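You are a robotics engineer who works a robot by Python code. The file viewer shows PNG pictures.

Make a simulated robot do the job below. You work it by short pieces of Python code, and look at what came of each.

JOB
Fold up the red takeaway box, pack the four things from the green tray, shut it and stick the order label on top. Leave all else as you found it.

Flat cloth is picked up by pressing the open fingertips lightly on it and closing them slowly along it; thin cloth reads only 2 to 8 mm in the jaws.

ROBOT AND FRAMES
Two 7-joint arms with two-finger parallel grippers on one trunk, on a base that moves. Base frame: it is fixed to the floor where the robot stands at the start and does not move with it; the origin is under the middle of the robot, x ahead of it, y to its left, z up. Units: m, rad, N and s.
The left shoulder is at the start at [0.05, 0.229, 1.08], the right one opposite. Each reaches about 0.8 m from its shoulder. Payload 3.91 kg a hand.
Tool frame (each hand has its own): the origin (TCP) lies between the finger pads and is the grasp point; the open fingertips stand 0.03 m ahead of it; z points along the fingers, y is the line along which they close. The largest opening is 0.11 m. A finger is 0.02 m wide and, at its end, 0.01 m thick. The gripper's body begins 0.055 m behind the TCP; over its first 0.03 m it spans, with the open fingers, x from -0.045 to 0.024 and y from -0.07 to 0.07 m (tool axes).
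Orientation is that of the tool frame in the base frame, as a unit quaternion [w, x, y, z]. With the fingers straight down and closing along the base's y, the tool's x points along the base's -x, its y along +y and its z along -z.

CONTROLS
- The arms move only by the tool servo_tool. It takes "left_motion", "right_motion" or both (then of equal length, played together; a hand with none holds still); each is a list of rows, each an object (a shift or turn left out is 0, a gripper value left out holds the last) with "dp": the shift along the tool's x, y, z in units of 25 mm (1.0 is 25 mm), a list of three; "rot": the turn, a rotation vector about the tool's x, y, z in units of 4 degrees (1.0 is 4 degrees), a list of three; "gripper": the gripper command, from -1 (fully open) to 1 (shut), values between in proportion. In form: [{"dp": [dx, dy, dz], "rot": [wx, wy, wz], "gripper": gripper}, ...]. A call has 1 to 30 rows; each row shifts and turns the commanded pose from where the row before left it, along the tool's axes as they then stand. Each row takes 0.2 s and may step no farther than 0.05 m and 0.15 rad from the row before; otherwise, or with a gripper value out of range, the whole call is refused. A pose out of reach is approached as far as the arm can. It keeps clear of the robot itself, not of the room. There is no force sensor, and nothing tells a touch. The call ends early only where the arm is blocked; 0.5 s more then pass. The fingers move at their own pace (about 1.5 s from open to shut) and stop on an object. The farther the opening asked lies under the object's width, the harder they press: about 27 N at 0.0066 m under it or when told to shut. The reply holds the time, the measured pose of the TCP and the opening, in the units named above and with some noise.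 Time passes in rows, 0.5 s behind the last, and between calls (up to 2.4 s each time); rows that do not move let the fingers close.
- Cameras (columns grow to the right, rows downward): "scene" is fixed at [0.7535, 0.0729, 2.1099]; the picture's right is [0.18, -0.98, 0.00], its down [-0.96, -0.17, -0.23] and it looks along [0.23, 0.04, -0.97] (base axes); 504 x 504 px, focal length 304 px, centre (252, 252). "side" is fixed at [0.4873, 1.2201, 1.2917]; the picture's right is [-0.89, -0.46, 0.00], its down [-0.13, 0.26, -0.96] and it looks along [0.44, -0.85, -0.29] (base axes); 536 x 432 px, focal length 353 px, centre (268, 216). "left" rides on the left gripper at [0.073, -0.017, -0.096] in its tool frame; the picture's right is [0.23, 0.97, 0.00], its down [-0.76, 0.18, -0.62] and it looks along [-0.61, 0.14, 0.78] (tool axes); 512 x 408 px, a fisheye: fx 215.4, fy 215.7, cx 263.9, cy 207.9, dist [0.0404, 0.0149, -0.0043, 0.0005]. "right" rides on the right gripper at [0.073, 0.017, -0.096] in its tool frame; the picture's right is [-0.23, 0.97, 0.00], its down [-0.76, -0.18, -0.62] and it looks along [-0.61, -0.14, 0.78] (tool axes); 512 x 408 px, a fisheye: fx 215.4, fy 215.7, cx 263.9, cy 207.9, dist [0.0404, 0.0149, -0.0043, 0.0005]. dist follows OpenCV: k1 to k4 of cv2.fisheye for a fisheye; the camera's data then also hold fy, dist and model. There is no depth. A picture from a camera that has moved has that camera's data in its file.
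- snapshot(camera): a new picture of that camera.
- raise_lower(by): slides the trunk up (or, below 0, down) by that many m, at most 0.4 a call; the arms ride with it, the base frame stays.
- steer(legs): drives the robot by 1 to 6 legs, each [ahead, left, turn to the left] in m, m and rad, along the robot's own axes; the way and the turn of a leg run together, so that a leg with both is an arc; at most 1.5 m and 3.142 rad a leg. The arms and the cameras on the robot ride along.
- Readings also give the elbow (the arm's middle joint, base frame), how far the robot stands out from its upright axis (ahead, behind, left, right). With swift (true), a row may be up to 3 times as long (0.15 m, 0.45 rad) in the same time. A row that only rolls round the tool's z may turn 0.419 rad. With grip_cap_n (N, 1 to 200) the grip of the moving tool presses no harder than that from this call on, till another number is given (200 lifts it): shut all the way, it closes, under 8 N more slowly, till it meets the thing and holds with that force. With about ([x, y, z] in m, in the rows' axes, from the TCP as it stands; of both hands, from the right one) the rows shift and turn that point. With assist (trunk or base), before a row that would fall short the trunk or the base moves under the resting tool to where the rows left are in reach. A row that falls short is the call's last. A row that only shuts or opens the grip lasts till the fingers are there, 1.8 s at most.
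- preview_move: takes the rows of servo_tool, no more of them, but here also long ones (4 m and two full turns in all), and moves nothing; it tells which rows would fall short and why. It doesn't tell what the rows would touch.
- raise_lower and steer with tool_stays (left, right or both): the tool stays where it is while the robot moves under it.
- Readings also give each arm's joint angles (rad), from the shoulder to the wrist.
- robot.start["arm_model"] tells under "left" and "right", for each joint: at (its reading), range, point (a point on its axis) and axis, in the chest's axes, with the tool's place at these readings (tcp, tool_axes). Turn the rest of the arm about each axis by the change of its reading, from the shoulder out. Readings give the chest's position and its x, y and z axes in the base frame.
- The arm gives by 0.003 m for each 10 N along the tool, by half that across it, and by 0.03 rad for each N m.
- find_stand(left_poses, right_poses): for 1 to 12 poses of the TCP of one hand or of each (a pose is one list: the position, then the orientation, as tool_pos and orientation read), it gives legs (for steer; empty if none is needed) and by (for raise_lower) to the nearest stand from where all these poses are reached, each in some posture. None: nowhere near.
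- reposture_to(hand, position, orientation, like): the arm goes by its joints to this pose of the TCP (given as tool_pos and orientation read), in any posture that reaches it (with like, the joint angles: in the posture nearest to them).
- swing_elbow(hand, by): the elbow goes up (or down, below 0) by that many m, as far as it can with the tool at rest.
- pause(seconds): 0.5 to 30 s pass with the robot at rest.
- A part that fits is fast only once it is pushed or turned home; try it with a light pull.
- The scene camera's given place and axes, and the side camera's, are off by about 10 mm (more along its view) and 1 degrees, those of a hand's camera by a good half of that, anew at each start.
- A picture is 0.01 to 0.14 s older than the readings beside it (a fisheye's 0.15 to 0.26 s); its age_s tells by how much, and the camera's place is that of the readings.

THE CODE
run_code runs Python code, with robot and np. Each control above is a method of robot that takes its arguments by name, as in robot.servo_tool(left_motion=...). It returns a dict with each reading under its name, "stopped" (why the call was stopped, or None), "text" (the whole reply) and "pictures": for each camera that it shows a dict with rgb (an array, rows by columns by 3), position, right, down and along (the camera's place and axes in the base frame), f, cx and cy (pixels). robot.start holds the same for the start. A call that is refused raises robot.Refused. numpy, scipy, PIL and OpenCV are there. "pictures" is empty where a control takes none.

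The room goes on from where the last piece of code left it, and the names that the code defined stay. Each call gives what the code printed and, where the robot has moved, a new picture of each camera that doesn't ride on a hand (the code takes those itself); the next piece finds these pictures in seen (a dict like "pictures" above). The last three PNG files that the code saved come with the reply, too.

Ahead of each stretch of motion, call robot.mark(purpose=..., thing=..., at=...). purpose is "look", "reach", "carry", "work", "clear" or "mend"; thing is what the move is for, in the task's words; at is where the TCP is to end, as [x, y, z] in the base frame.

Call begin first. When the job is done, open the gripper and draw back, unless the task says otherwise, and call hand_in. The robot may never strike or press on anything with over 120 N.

Request:
begin()

```text
The code runs in /workdir/runs/start0.
time_s: 0.0
left_tool_pos: [0.4789, 0.0457, 0.9957]
left_orientation: [0.0, 0.001, 1.0, 0.0]
left_opening: 0.11
left_joint angles: [1.669, 0.316, -1.368, 1.477, -1.497, 1.812, -1.962]
left_elbow: [0.3507, 0.3074, 1.1134]
right_tool_pos: [0.3608, -0.296, 1.0191]
right_orientation: [0.0, 0.0, 1.0, 0.0]
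right_opening: 0.1099
right_joint angles: [1.478, 1.159, -1.0, 2.084, -1.353, 2.011, -2.18]
right_elbow: [0.1901, -0.5042, 1.0776]
trunk travel left (down, up): [-0.3, 0.203]
robot x, y, heading: [0.0019, -0.002, 0.001]
stands out: [0.523, 0.295, 0.372, 0.576]
chest position: [0.0006, 0.0006, 1.0807]
chest axes: [[1.0, 0.0, 0.0], [0.0, 1.0, 0.0], [0.0, 0.0, 1.0]]
at 0 s; pictures: scene, side
```

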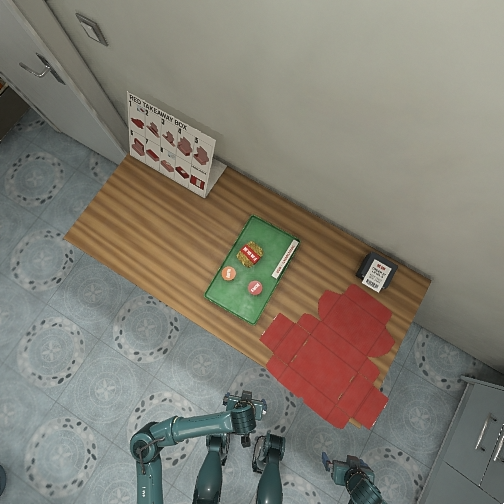

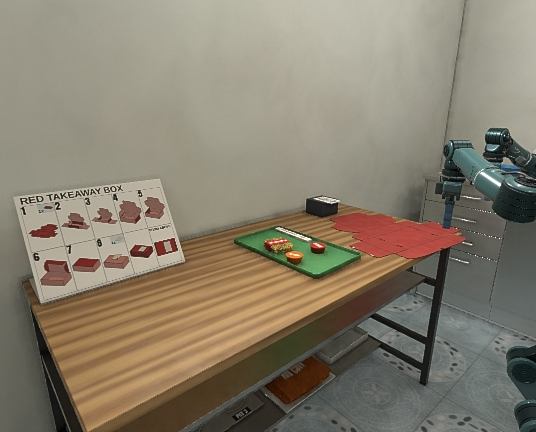

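```python
from PIL import Image
import json
s=robot.start
print(s.keys())
print(s['text'])
print(json.dumps(s['arm_model'],indent=None,default=str))
for k,v in s['pictures'].items():
    print(k,{a:b for a,b in v.items() if a!='rgb'})
def up(img,box,sc,name):
    im=Image.fromarray(img).crop(box)
    im=im.resize((int(im.width*sc),int(im.height*sc)),Image.BICUBIC)
    im.save(name)
P=s['pictures']
up(P['scene']['rgb'],(190,200,440,440),4.5,'a.png')
up(P['side']['rgb'],(5,170,195,310),6,'b.png')
up(P['scene']['rgb'],(115,85,235,205),8,'c.png')
```

```text
dict_keys(['stopped', 'text', 'time_s', 'left_tool_pos', 'left_orientation', 'left_opening', 'left_joint angles', 'left_elbow', 'right_tool_pos', 'right_orientation', 'right_opening', 'right_joint angles', 'right_elbow', 'trunk travel left (down, up)', 'robot x, y, heading', 'stands out', 'chest position', 'chest axes', 'pictures', 'arm_model'])
time_s: 0.0
left_tool_pos: [0.4789, 0.0457, 0.9957]
left_orientation: [0.0, 0.001, 1.0, 0.0]
left_opening: 0.11
left_joint angles: [1.669, 0.316, -1.368, 1.477, -1.497, 1.812, -1.962]
left_elbow: [0.3507, 0.3074, 1.1134]
right_tool_pos: [0.3608, -0.296, 1.0191]
right_orientation: [0.0, 0.0, 1.0, 0.0]
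right_opening: 0.1099
right_joint angles: [1.478, 1.159, -1.0, 2.084, -1.353, 2.011, -2.18]
right_elbow: [0.1901, -0.5042, 1.0776]
trunk travel left (down, up): [-0.3, 0.203]
robot x, y, heading: [0.0019, -0.002, 0.001]
stands out: [0.523, 0.295, 0.372, 0.576]
chest position: [0.0006, 0.0006, 1.0807]
chest axes: [[1.0, 0.0, 0.0], [0.0, 1.0, 0.0], [0.0, 0.0, 1.0]]
{"left": {"at": [1.66941, 0.3159, -1.36799, 1.47637, -1.49714, 1.8113, -1.96262], "range": [[-1.15192, 2.96706], [-0.40143, 2.56563], [-2.56563, 2.56563], [0.03491, 2.51327], [-2.86234, 2.86234], [-2.00713, 2.00713], [-3.00197, 3.00197]], "point": [[0.05, 0.1646, 0.0], [0.05, 0.229, 0.0], [0.138, 0.2579, 0.0087], [0.3489, 0.3067, 0.0336], [0.4028, 0.2284, 0.0579], [0.4785, 0.0453, 0.1065], [0.4785, 0.0453, 0.0515]], "axis": [[0.0, -1.0, 0.0], [-0.0984, 0.0, 0.9951], [-0.9459, -0.3106, -0.0935], [0.1587, -0.1914, -0.9686], [-0.3709, 0.8976, -0.2382], [0.9242, 0.3819, 0.0], [0.0, -0.0001, 1.0]], "slides": [false, false, false, false, false, false, false], "tcp": [0.4785, 0.0453, -0.0835], "tool_axes": [[-1.0, -0.0001, 0.0], [-0.0001, 1.0, 0.0001], [0.0, 0.0001, -1.0]]}, "right": {"at": [1.47864, 1.15942, -1.00007, 2.08305, -1.35193, 2.00992, -2.17974], "range": [[-1.15192, 2.96706], [-0.40143, 2.56563], [-2.56563, 2.56563], [0.03491, 2.51327], [-2.86234, 2.86234], [-2.00713, 2.00713], [-3.00197, 3.00197]], "point": [[0.05, -0.1646, 0.0], [0.05, -0.229, 0.0], [0.087, -0.3142, -0.0034], [0.1898, -0.5064, -0.0021], [0.2544, -0.4478, 0.0427], [0.36, -0.2963, 0.1294], [0.36, -0.2963, 0.0744]], "axis": [[0.0, -1.0, 0.0], [-0.092, 0.0, -0.9958], [0.3982, -0.9166, -0.0368], [-0.4156, -0.216, 0.8835], [0.5176, 0.7426, 0.4251], [-0.8203, 0.5719, -0.0003], [0.0002, -0.0003, -1.0]], "slides": [false, false, false, false, false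, false, false], "tcp": [0.3601, -0.2964, -0.0606], "tool_axes": [[-1.0, -0.0001, -0.0002], [-0.0001, 1.0, -0.0003], [0.0002, -0.0003, -1.0]]}}
scene {'position': array([0.7535, 0.0729, 2.1099]), 'right': array([ 0.1797, -0.9837,  0.    ]), 'down': array([-0.9573, -0.1748, -0.2302]), 'along': array([ 0.2264,  0.0414, -0.9731]), 'f': 304.5, 'cx': 252.0, 'cy': 252.0, 'age_s': 0.047}
right {'position': array([ 0.2869, -0.2795,  1.1148]), 'right': array([ 0.2279,  0.9737, -0.0025]), 'down': array([ 0.7619, -0.1767,  0.6231]), 'along': array([ 0.6062, -0.1439, -0.7821]), 'f': 215.4, 'cx': 263.9, 'cy': 207.9, 'fy': 215.7, 'dist': array([ 0.0404,  0.0149, -0.0043,  0.0005]), 'model': 'fisheye', 'age_s': 0.155}
left {'position': array([0.4049, 0.0296, 1.0916]), 'right': array([-0.2266,  0.974 ,  0.0012]), 'down': array([0.7612, 0.1764, 0.6241]), 'along': array([ 0.6077,  0.1423, -0.7814]), 'f': 215.4, 'cx': 263.9, 'cy': 207.9, 'fy': 215.7, 'dist': array([ 0.0404,  0.0149, -0.0043,  0.0005]), 'model': 'fisheye', 'age_s': 0.225}
side {'position': array([0.4873, 1.2201, 1.2917]), 'right': array([-0.8868, -0.4621,  0.    ]), 'down': array([-0.1338,  0.2567, -0.9572]), 'along': array([ 0.4423, -0.8488, -0.2895]), 'f': 352.9, 'cx': 268.0, 'cy': 216.0, 'age_s': 0.045}
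at 0 s; pictures: a.png, b.png, c.png
```

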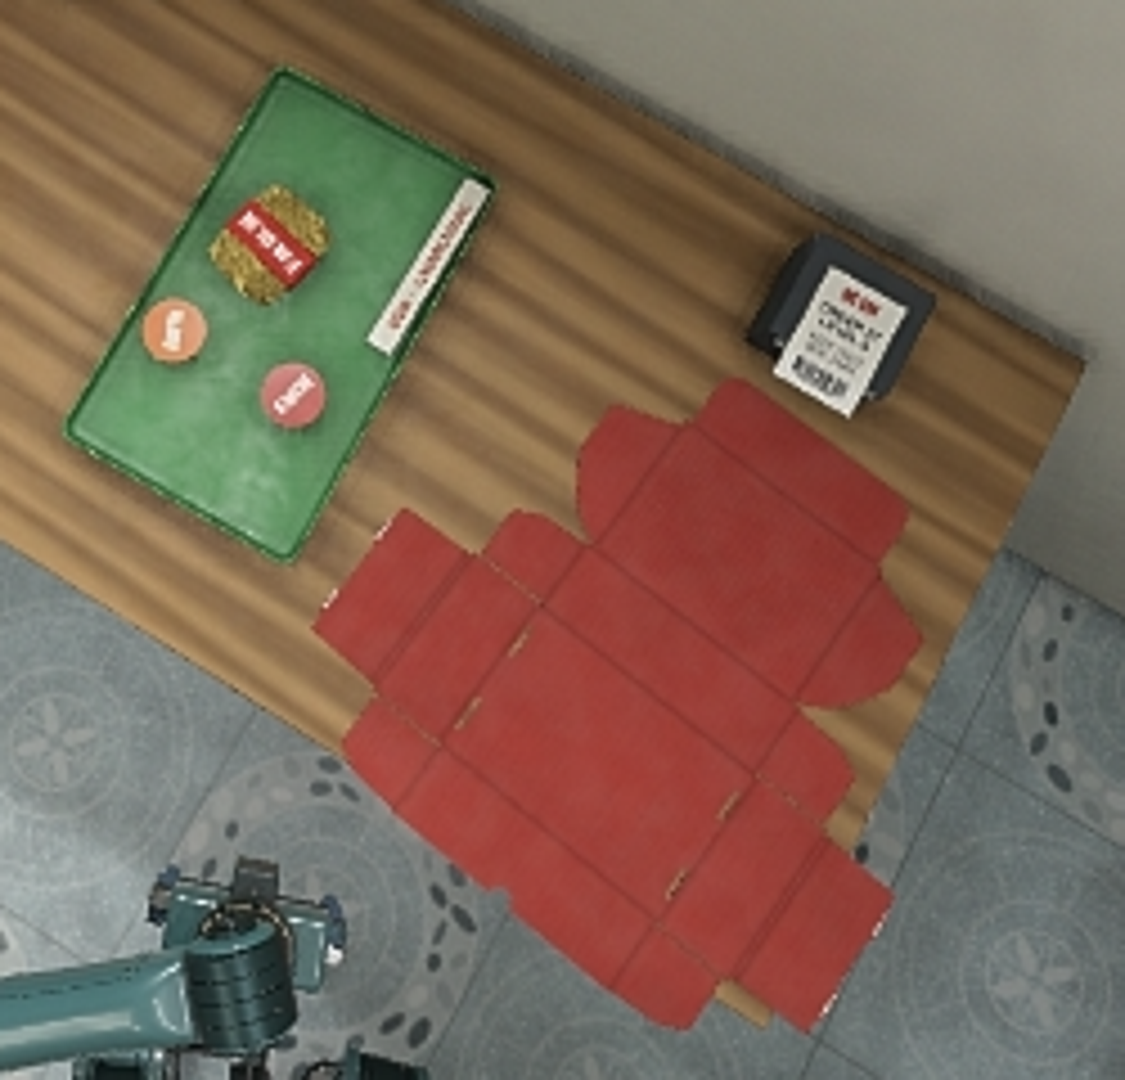

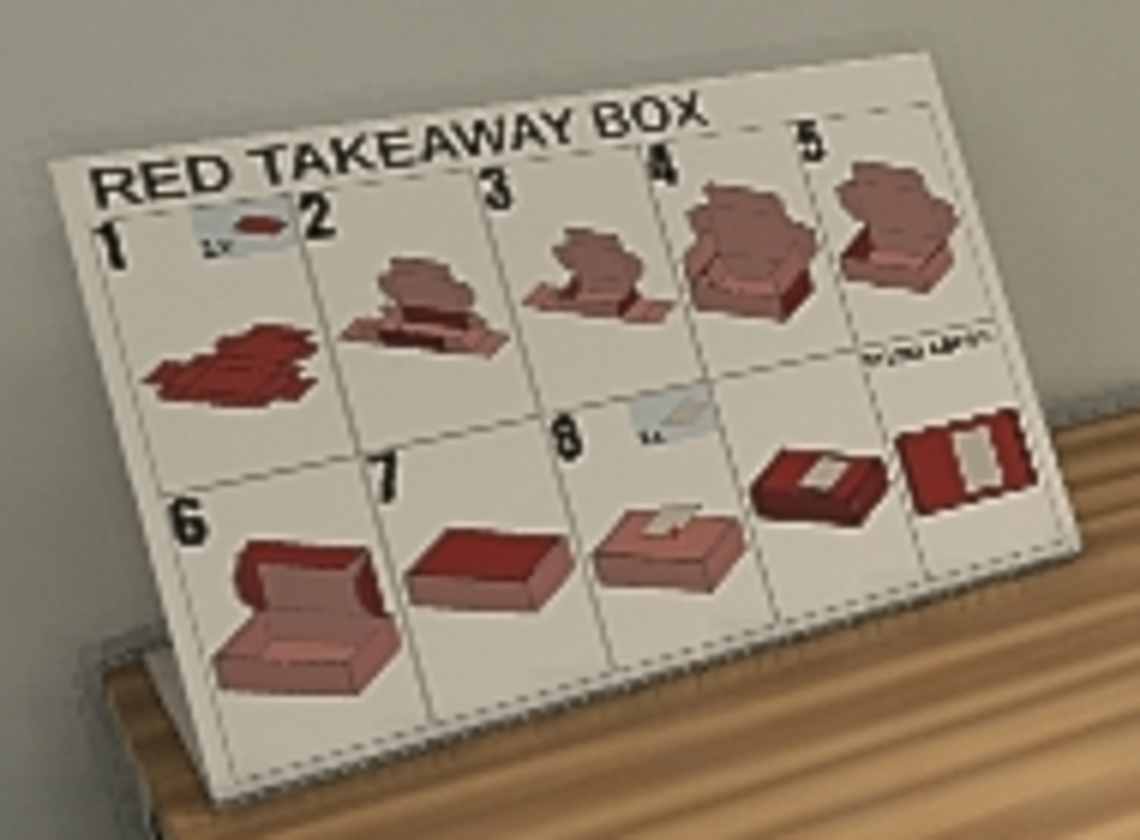

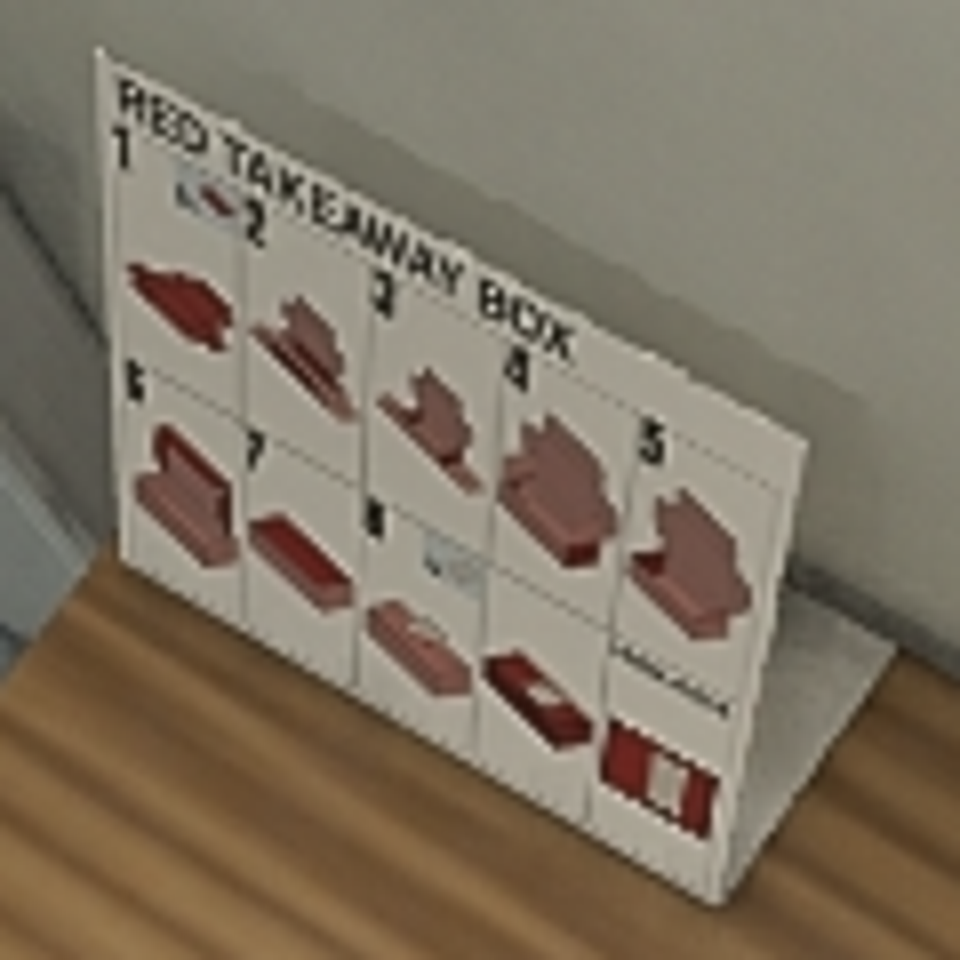

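```python
def snap(c):
    r=robot.snapshot(camera=c)
    return r['pictures'][c]
def avg(c,n=8):
    ims=[snap(c) for i in range(n)]
    p=dict(ims[-1]); p['rgb']=np.clip(np.mean([i['rgb'].astype(float) for i in ims],0)+.5,0,255).astype(np.uint8)
    return p
r=robot.snapshot(camera='left'); print(r['text'])
A0={c:avg(c,8) for c in ['scene','side','left','right']}
up(A0['left']['rgb'],(0,0,512,408),2.2,'a.png')
up(A0['right']['rgb'],(0,0,512,408),2.2,'b.png')
up(A0['side']['rgb'],(220,170,480,300),5,'c.png')
```

```text
taken
at 0 s; pictures: a.png, b.png, c.png
```

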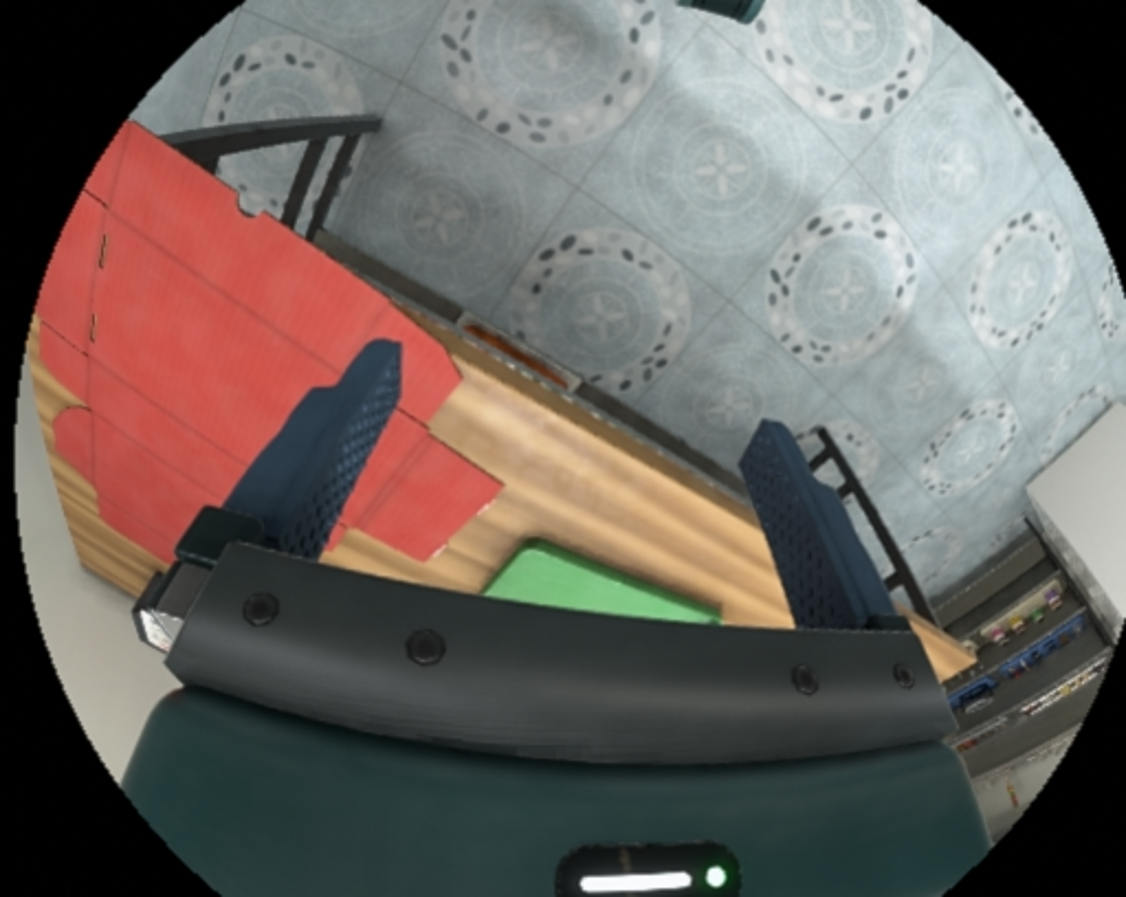

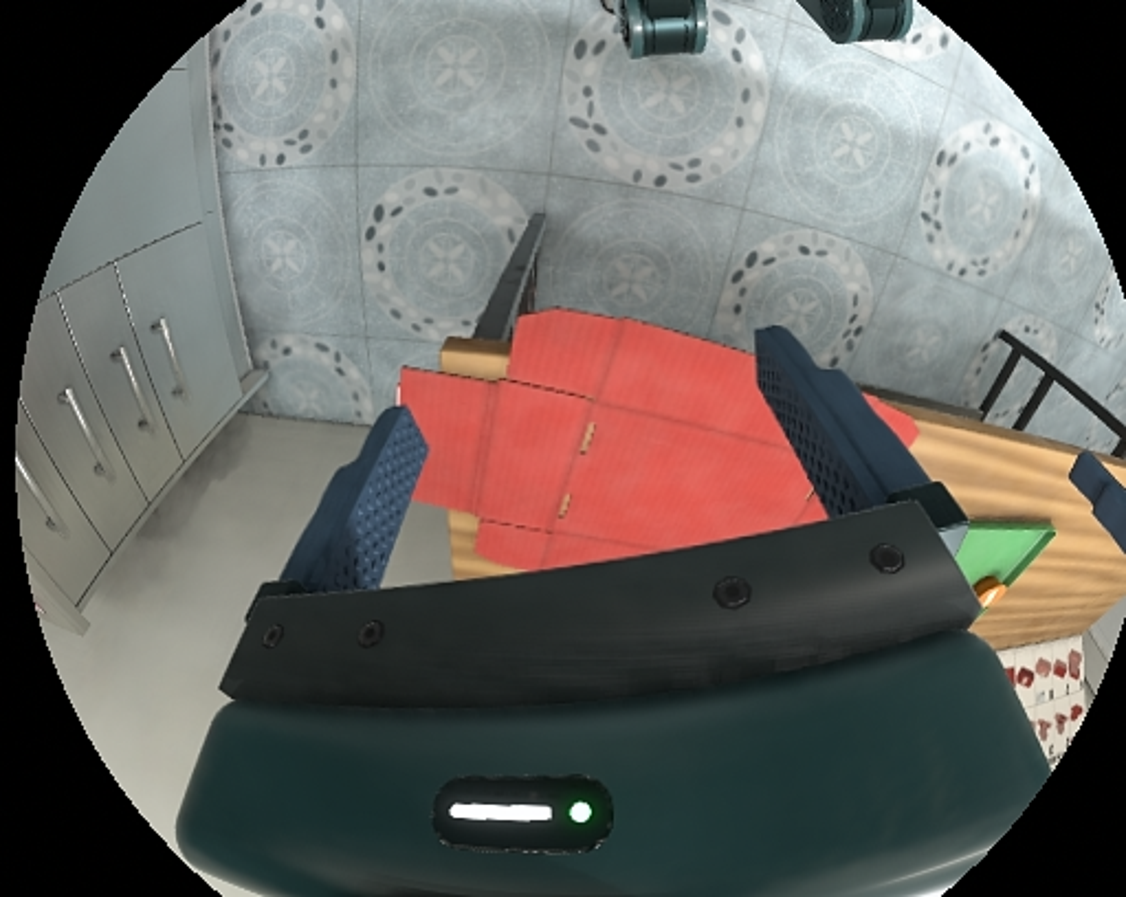

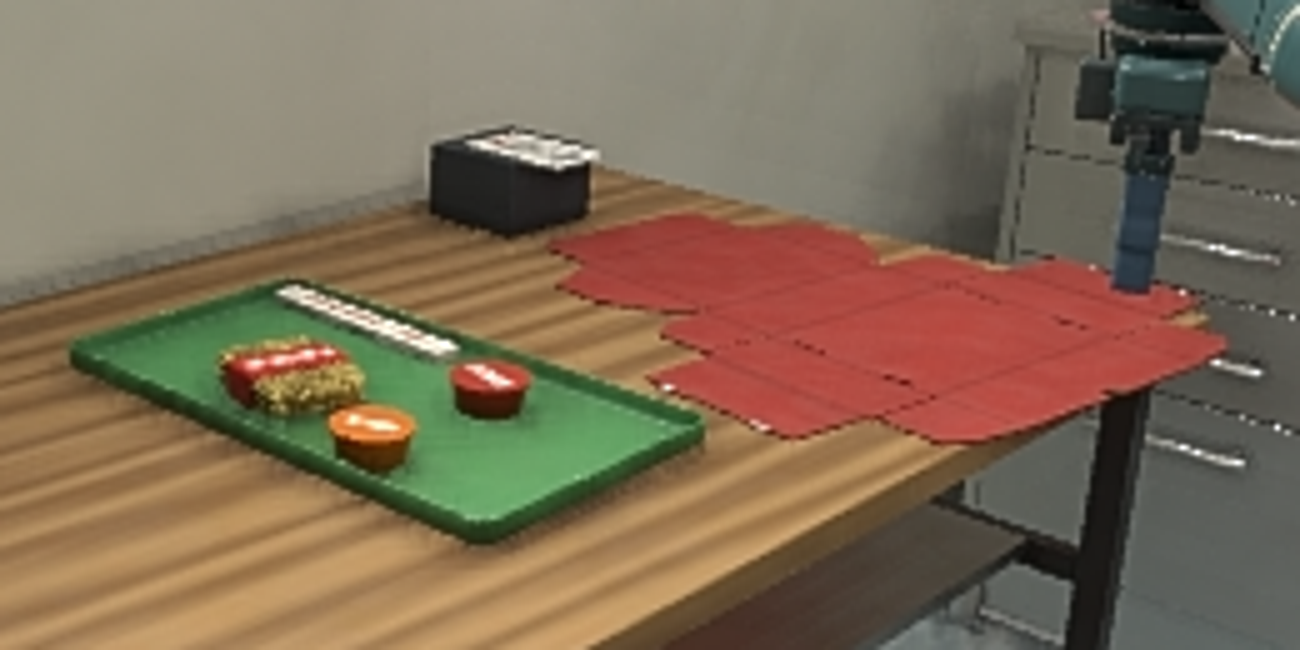

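```python
import cv2
from scipy.spatial.transform import Rotation as Rot
from scipy.optimize import least_squares
np.set_printoptions(precision=4,suppress=True,linewidth=160)
def camR(p): return np.array([p['right'],p['down'],p['along']]).T
def proj(p,X):
    X=np.atleast_2d(np.array(X,float)); c=(X-np.array(p['position']))@camR(p)
    if p.get('model')=='fisheye':
        r=np.hypot(c[:,0],c[:,1]); th=np.arctan2(r,c[:,2]); k=p['dist']
        td=th*(1+k[0]*th**2+k[1]*th**4+k[2]*th**6+k[3]*th**8)
        s=td/np.maximum(r,1e-12)
        return np.stack([p['f']*c[:,0]*s+p['cx'],p['fy']*c[:,1]*s+p['cy']],1)
    return np.stack([p['f']*c[:,0]/c[:,2]+p['cx'],p['f']*c[:,1]/c[:,2]+p['cy']],1)
def ray(p,uv):
    u,v=uv
    if p.get('model')=='fisheye':
        x=(u-p['cx'])/p['f']; y=(v-p['cy'])/p['fy']; td=np.hypot(x,y); th=td;k=p['dist']
        for i in range(20): th=th-(th*(1+k[0]*th**2+k[1]*th**4+k[2]*th**6+k[3]*th**8)-td)/(1+3*k[0]*th**2+5*k[1]*th**4+7*k[2]*th**6+9*k[3]*th**8)
        d=np.array([np.sin(th)*x/max(td,1e-12),np.sin(th)*y/max(td,1e-12),np.cos(th)])
    else:
        d=np.array([(u-p['cx'])/p['f'],(v-p['cy'])/p['f'],1.])
    d=camR(p)@d
    return d/np.linalg.norm(d)
def onz(p,uv,z):
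    d=ray(p,uv); o=np.array(p['position']); return o+d*(z-o[2])/d[2]
def tri(obs):
    A=np.zeros((3,3));b=np.zeros(3)
    for p,uv in obs:
        d=ray(p,uv); M=np.eye(3)-np.outer(d,d); A+=M; b+=M@np.array(p['position'])
    X=np.linalg.solve(A,b)
    return X,[np.round(proj(p,X)[0]-uv,1) for p,uv in obs]
sc=lambda u,v:(190+u/4.5-.5,200+v/4.5-.5)
sd=lambda u,v:(220+u/5-.5,170+v/5-.5)
hc=lambda u,v:(u/2.2-.5,v/2.2-.5)
print(tri([(A0['scene'],sc(313,628)),(A0['side'],sd(785,438)),(A0['left'],hc(503,485))]))
print(tri([(A0['scene'],sc(403,507)),(A0['side'],sd(646,378)),(A0['left'],hc(427,561))]))
print(tri([(A0['scene'],sc(811,1033)),(A0['right'],hc(402,367))]))
print(tri([(A0['scene'],sc(657,926)),(A0['right'],hc(596,401)),(A0['left'],hc(106,203))]))
print(tri([(A0['scene'],sc(345,744)),(A0['right'],hc(918,432)),(A0['left'],hc(463,377))]))
print(tri([(A0['scene'],sc(1086,360)),(A0['side'],sd(590,163))]))
print(tri([(A0['scene'],sc(174,330)),(A0['side'],sd(372,424))]))
print(tri([(A0['scene'],sc(294,395)),(A0['side'],sd(490,377))]))
```

```text
(array([0.6875, 0.0278, 0.7902]), [array([0.8, 3. ]), array([-2.7,  0.6]), array([1.1, 2. ])])
(array([ 0.8084, -0.0379,  0.7926]), [array([1. , 3.6]), array([-3.4,  0.1]), array([1.2, 1.1])])
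(array([ 0.4316, -0.4736,  0.7503]), [array([1.3, 0.7]), array([ 2.5, -0.6])])
(array([ 0.4873, -0.3172,  0.7902]), [array([1.2, 4.7]), array([-1. ,  1.9]), array([6.5, 6.3])])
(array([ 0.5942, -0.0127,  0.7795]), [array([-0.7,  2.1]), array([-3.7,  2.1]), array([3.6, 2.4])])
(array([ 1.0542, -0.6634,  0.7932]), [array([0.9, 5.7]), array([-4.4, -0.7])])
(array([0.9315, 0.2067, 0.8257]), [array([0.4, 3.1]), array([-3.9, -0.8])])
(array([0.8915, 0.0846, 0.8237]), [array([0.3, 3.1]), array([-3.6, -0.6])])
at 0 s; pictures: none, as the robot has not moved
```

```python
from PIL import ImageDraw
def rectify(p,O,ex,ey,ur,vr,res,z=None,grid=0.05,name=None):
    # picture right = ex, picture up = ey ; ur, vr ranges
    us=np.arange(ur[0],ur[1],res); vs=np.arange(vr[1],vr[0],-res)
    U,V=np.meshgrid(us,vs)
    X=np.array(O)[None,:]+U.reshape(-1,1)*np.array(ex)+V.reshape(-1,1)*np.array(ey)
    uv=proj(p,X).astype(np.float32)
    im=cv2.remap(p['rgb'],uv[:,0].reshape(U.shape),uv[:,1].reshape(U.shape),cv2.INTER_CUBIC)
    I=Image.fromarray(im); d=ImageDraw.Draw(I)
    if grid:
        for g in np.arange(np.ceil(ur[0]/grid),ur[1]/grid):
            x=(g*grid-ur[0])/res; d.text((x+2,0),'%.2f'%(g*grid),fill=(255,255,0))
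            for h in np.arange(np.ceil(vr[0]/grid),vr[1]/grid):
                y=(vr[1]-h*grid)/res; d.line([(x-3,y),(x+3,y)],fill=(0,255,255)); d.line([(x,y-3),(x,y+3)],fill=(0,255,255))
        for h in np.arange(np.ceil(vr[0]/grid),vr[1]/grid):
            y=(vr[1]-h*grid)/res; d.text((0,y-5),'%.2f'%(h*grid),fill=(255,255,0))
    if name: I.save(name)
    return I
rectify(A0['scene'],[0,0,0.79],[0,-1,0],[1,0,0],(-0.4,0.8),(0.3,1.3),0.001,name='a.png')
up(A0['scene']['rgb'],(110,380,400,504),4,'b.png')
up(A0['side']['rgb'],(230,120,536,432),3.5,'c.png')
for uv in [(215,436),(268,434)]:
    print(onz(A0['scene'],uv,0.1),onz(A0['scene'],uv,0.3),onz(A0['scene'],uv,0.5))
print(onz(A0['right'],hc(537,215),0),onz(A0['left'],hc(380,122),0),onz(A0['side'],(424,384),0))
```

```text
[0.0778 0.1728 0.1   ] [0.145  0.1629 0.3   ] [0.2123 0.153  0.5   ]
[ 0.1449 -0.1348  0.1   ] [ 0.2054 -0.1141  0.3   ] [ 0.266  -0.0934  0.5   ]
[ 0.443  -0.4228  0.    ] [ 0.4486 -0.4056  0.    ] [ 0.4641 -0.3935  0.    ]
at 0 s; pictures: a.png, b.png, c.png
```

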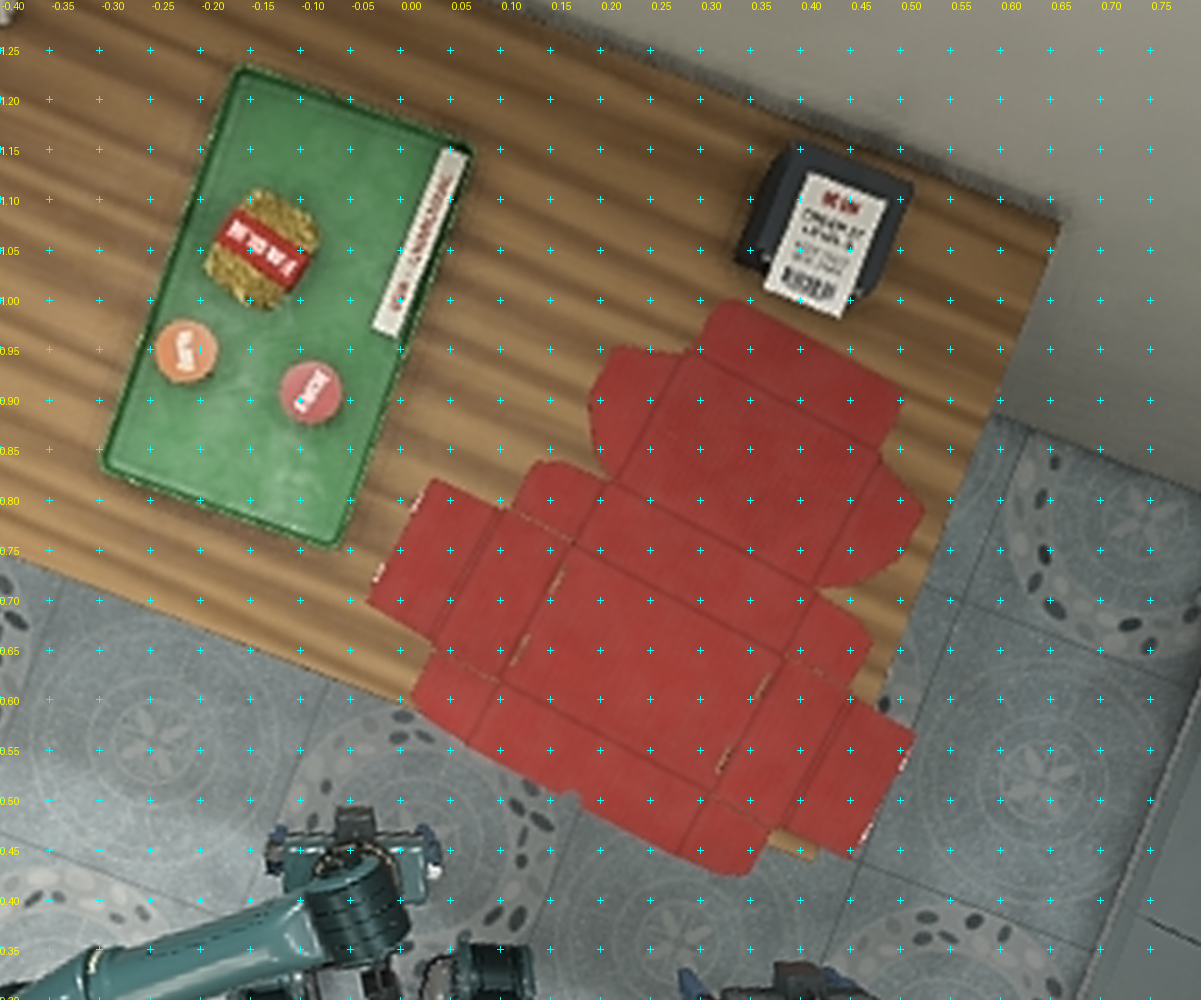

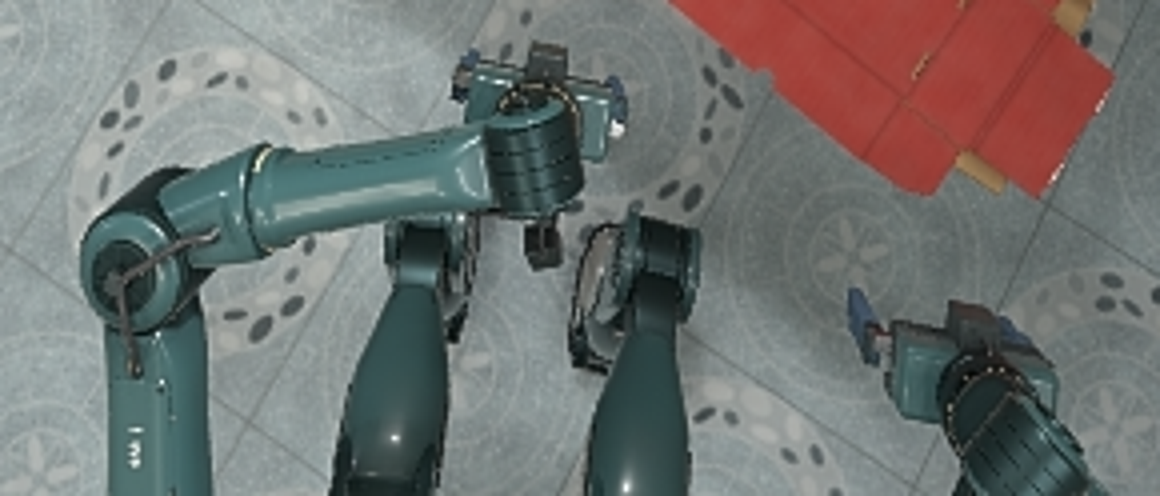

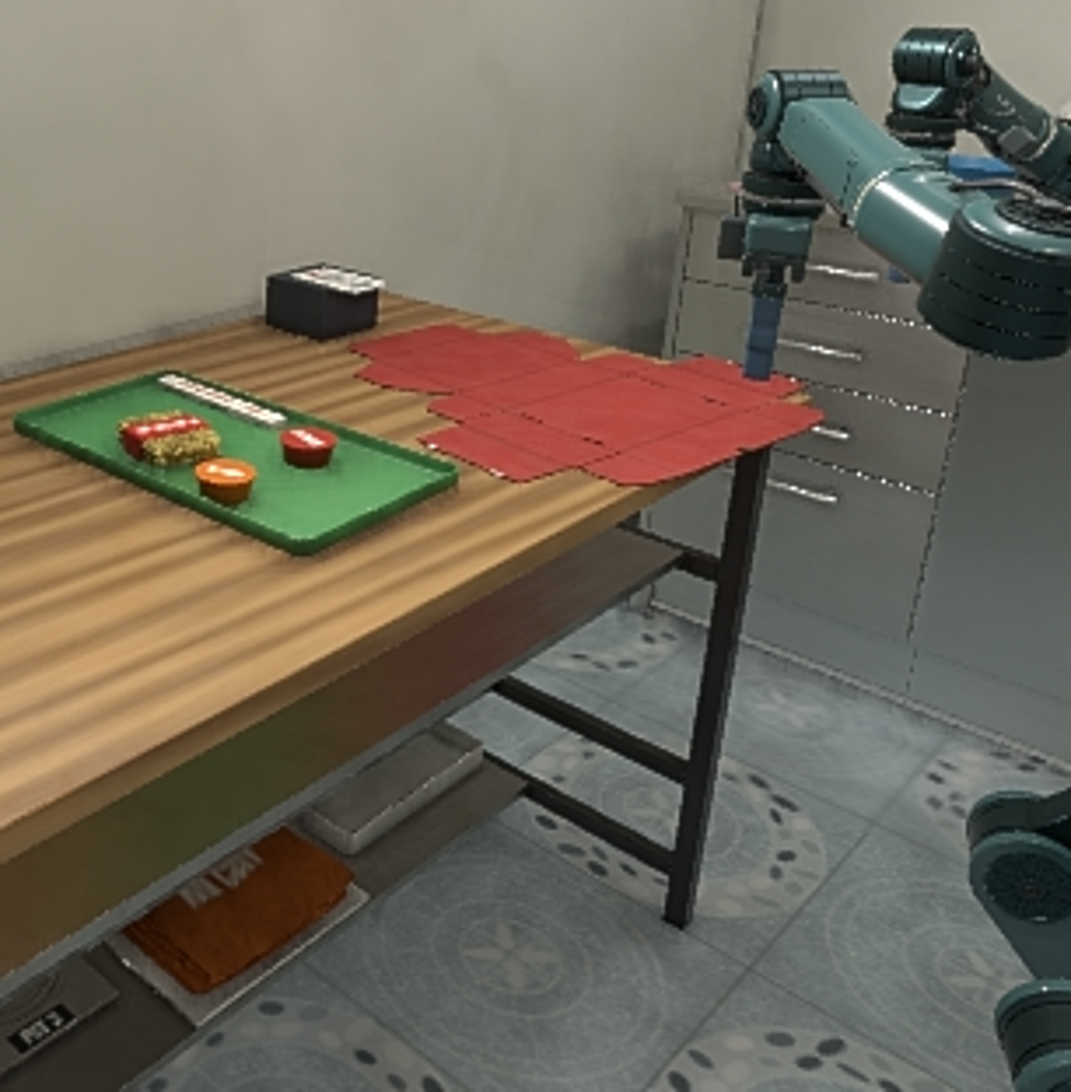

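```python
a=np.radians(-29); ev=np.array([np.cos(a),np.sin(a),0]); eu=np.array([np.sin(a),-np.cos(a),0])
O=np.array([1.3-0.6705,-(0.642-0.4),0.79])
rectify(A0['scene'],O,eu,ev,(-0.32,0.32),(-0.2,0.42),0.0005,name='a.png')
rectify(A0['left'],O,eu,ev,(-0.32,0.32),(-0.2,0.42),0.0005,name='b.png')
rectify(A0['right'],O,eu,ev,(-0.32,0.32),(-0.2,0.22),0.0005,name='c.png')
```

```text
at 0 s; pictures: a.png, b.png, c.png
```

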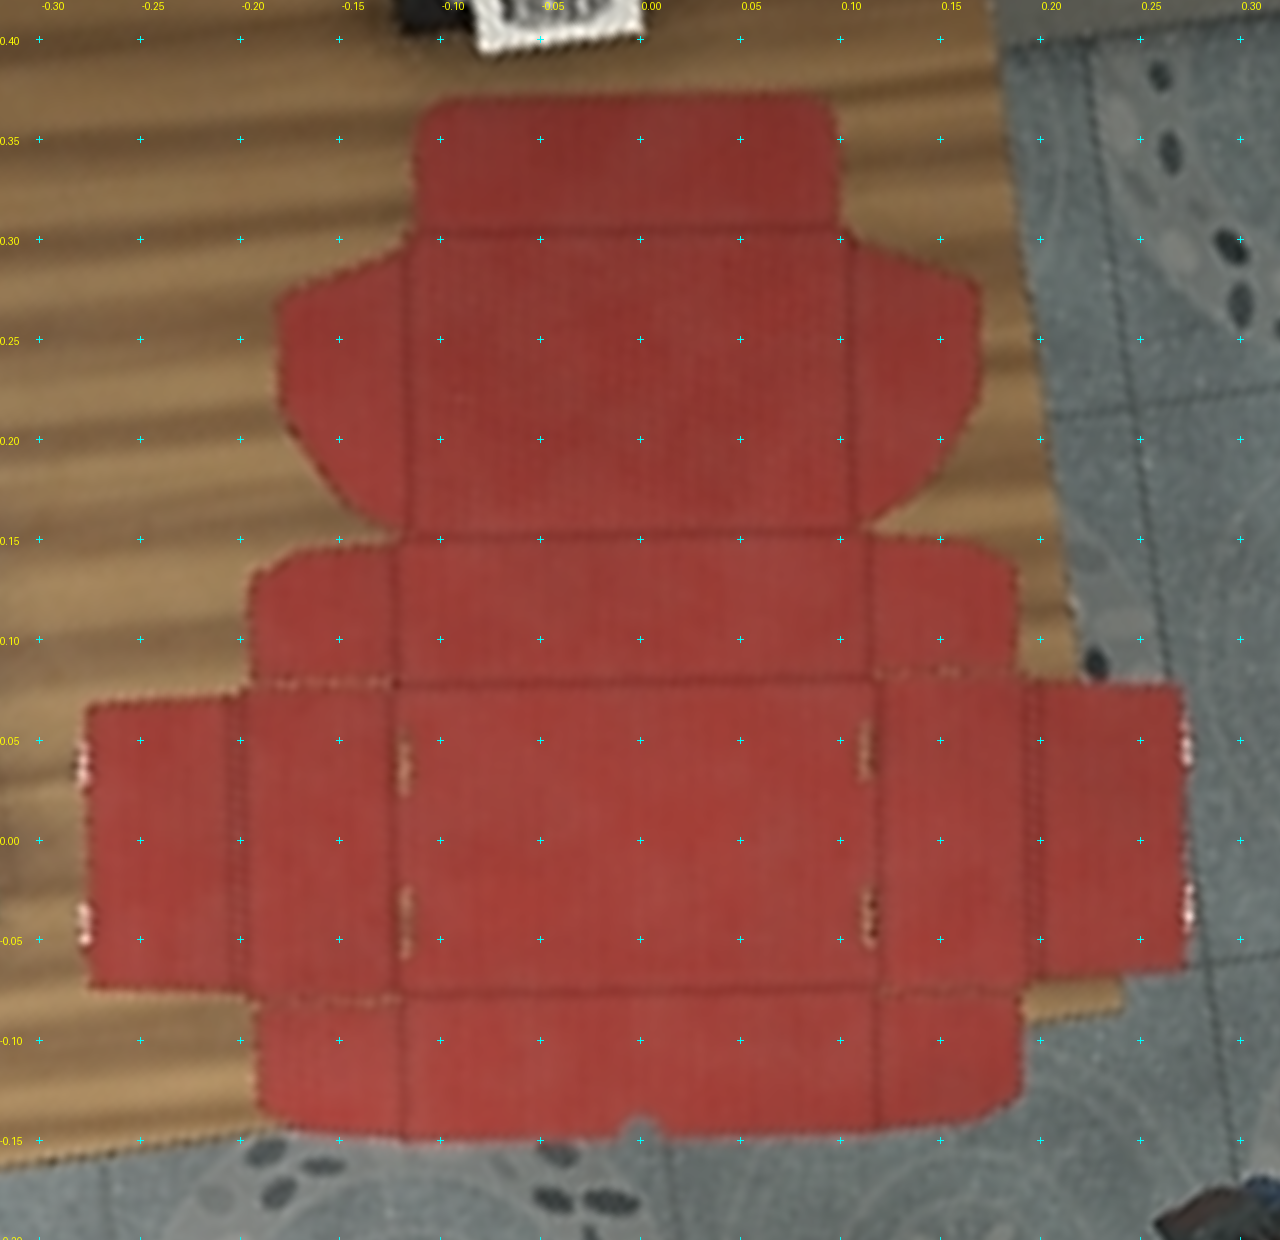

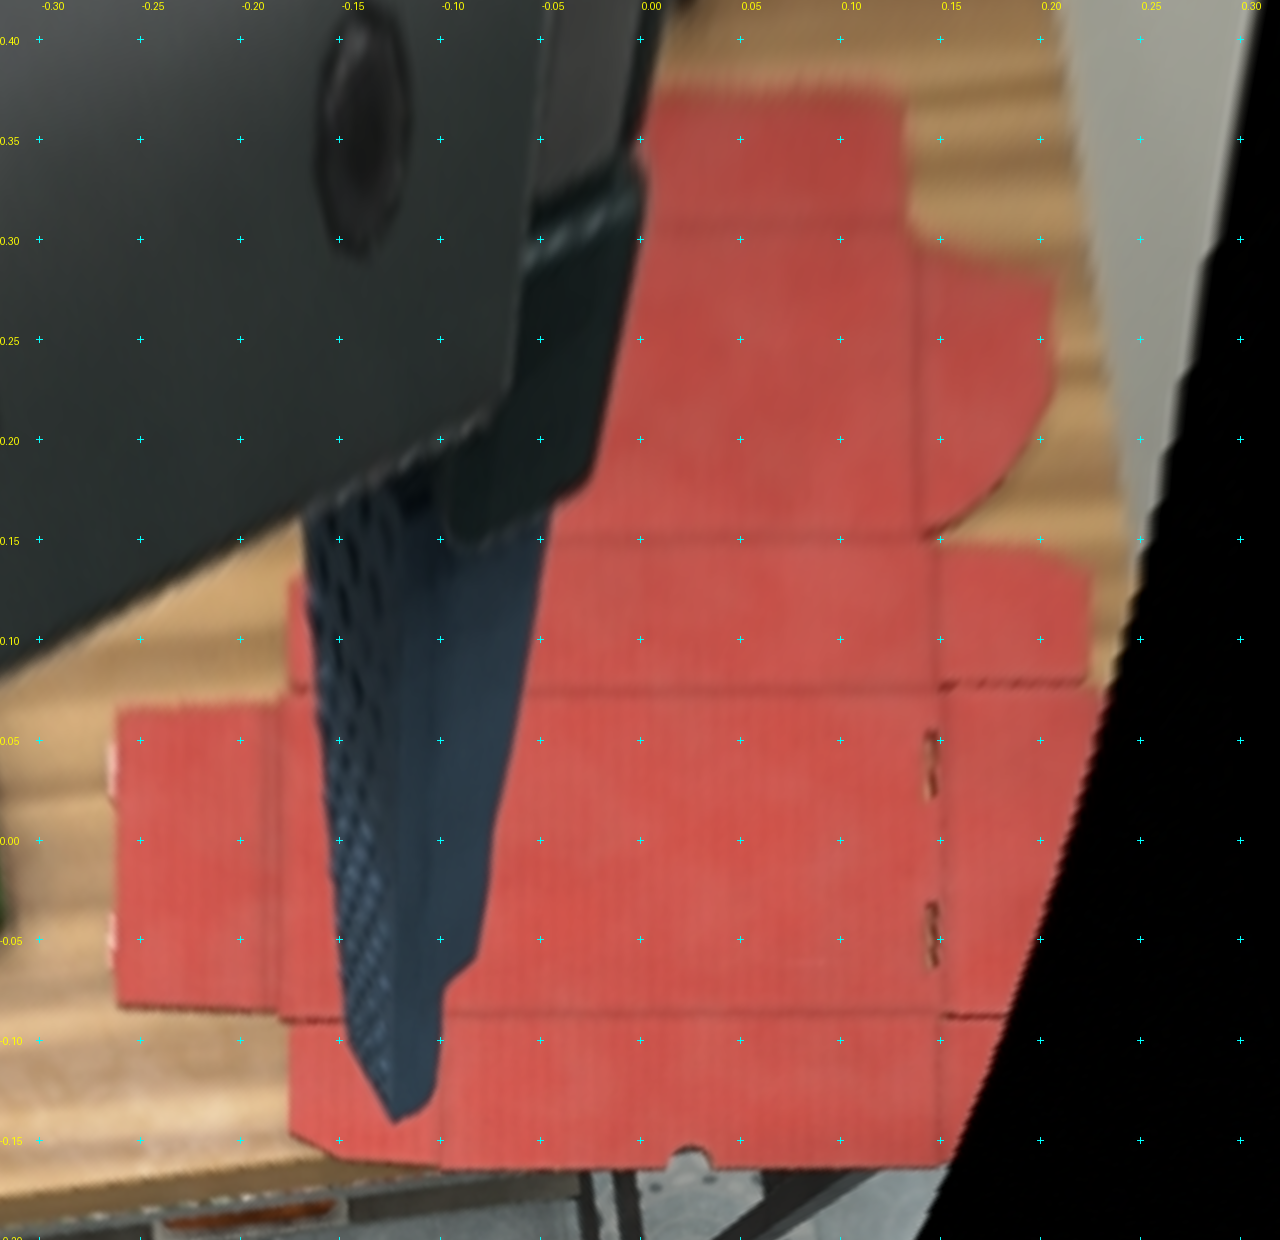

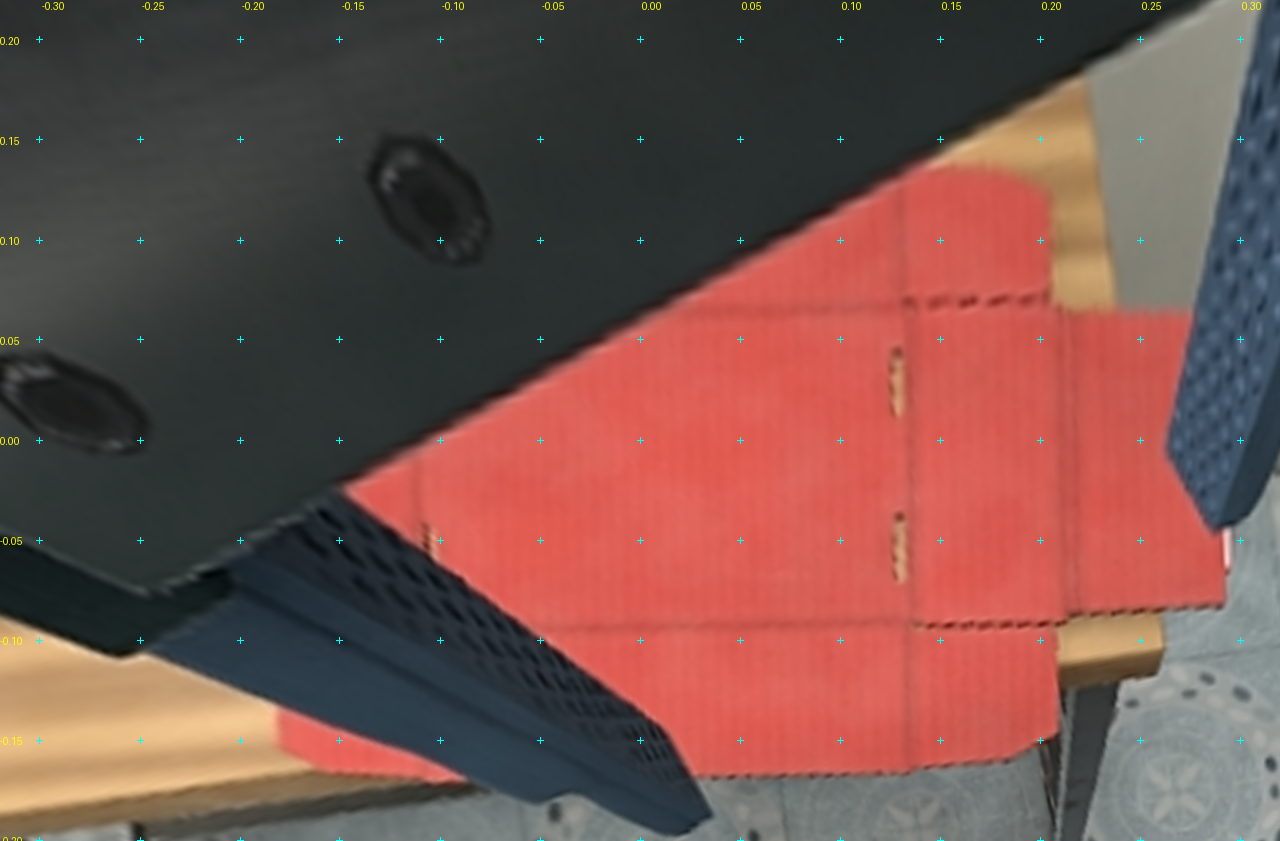

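```python
import time
def unrect(p,px,py,u0=-0.32,v1=0.42,res=0.0005,O_=O,eu_=eu,ev_=ev):
    return proj(p,O_+eu_*(u0+px*res)+ev_*(v1-py*res))[0]
# symmetric model points: name -> (side, key)
obsS={('innB',-1):(86,706),('innF',-1):(87,989),('innB',1):(1184,685),('innF',1):(1187,969),
('slB',-1):(404,762),('slF',-1):(406,922),('slB',1):(867,750),('slF',1):(870,912),('notch',0):(640,1116),
('ftop',-1):(404,1143),('ftop',1):(880,1131),('bB',-1):(397,686),('bF',-1):(402,996),('bB',1):(873,679),('bF',1):(878,989),
('lh',-1):(395,541),('lh',1):(868,532),('lf',-1):(407,236),('lf',1):(848,228),('earF',-1):(256,1113),('earF',1):(1023,1098),('earB',-1):(251,573),('earB',1):(1016,566),('dust',-1):(277,298),('dust',1):(981,285)}
obsL={('innB',-1):(117,709),('innF',-1):(117,1006),('slB',1):(931,766),('slF',1):(932,935),('notch',0):(690,1147),('ftop',-1):(441,1168),('ftop',1):(941,1167),('bB',1):(940,688),('bF',1):(942,1014),('lh',1):(936,539),('lf',1):(913,230),('earF',-1):(290,1134),('earB',1):(1091,572),('dust',1):(1056,283),('earB',-1):(289,578)}
obsR={('innF',1):(1224,605),('slB',1):(897,381),('slF',1):(899,548),('bB',1):(908,307),('bF',1):(912,622),('ftop',1):(912,772),('earF',-1):(277,749),('earF',1):(1059,735),('earB',1):(1051,193)}
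OB=[]
for k,v in obsS.items(): OB.append(('scene',A0['scene'],k,unrect(A0['scene'],*v)))
for k,v in obsL.items(): OB.append(('left',A0['left'],k,unrect(A0['left'],*v)))
for k,v in obsR.items(): OB.append(('right',A0['right'],k,unrect(A0['right'],*v,v1=0.22)))
rectify(A0['side'],O,eu,ev,(-0.36,0.44),(-0.2,0.5),0.0007,name='a.png')
up(A0['side']['rgb'],(320,200,475,270),9,'b.png')
A0['side2']=avg('side',20)
cs=np.float32([[14,196.5],[160,178.5],[185,261.5],[41,304]])
Hh=cv2.getPerspectiveTransform(cs-0.5,np.float32([[0,0],[1400,0],[1400,1000],[0,1000]]))
Image.fromarray(cv2.warpPerspective(A0['side2']['rgb'],Hh,(1400,1000),flags=cv2.INTER_LANCZOS4)).save('c.png')
```

```text
at 0 s; pictures: a.png, b.png, c.png
```

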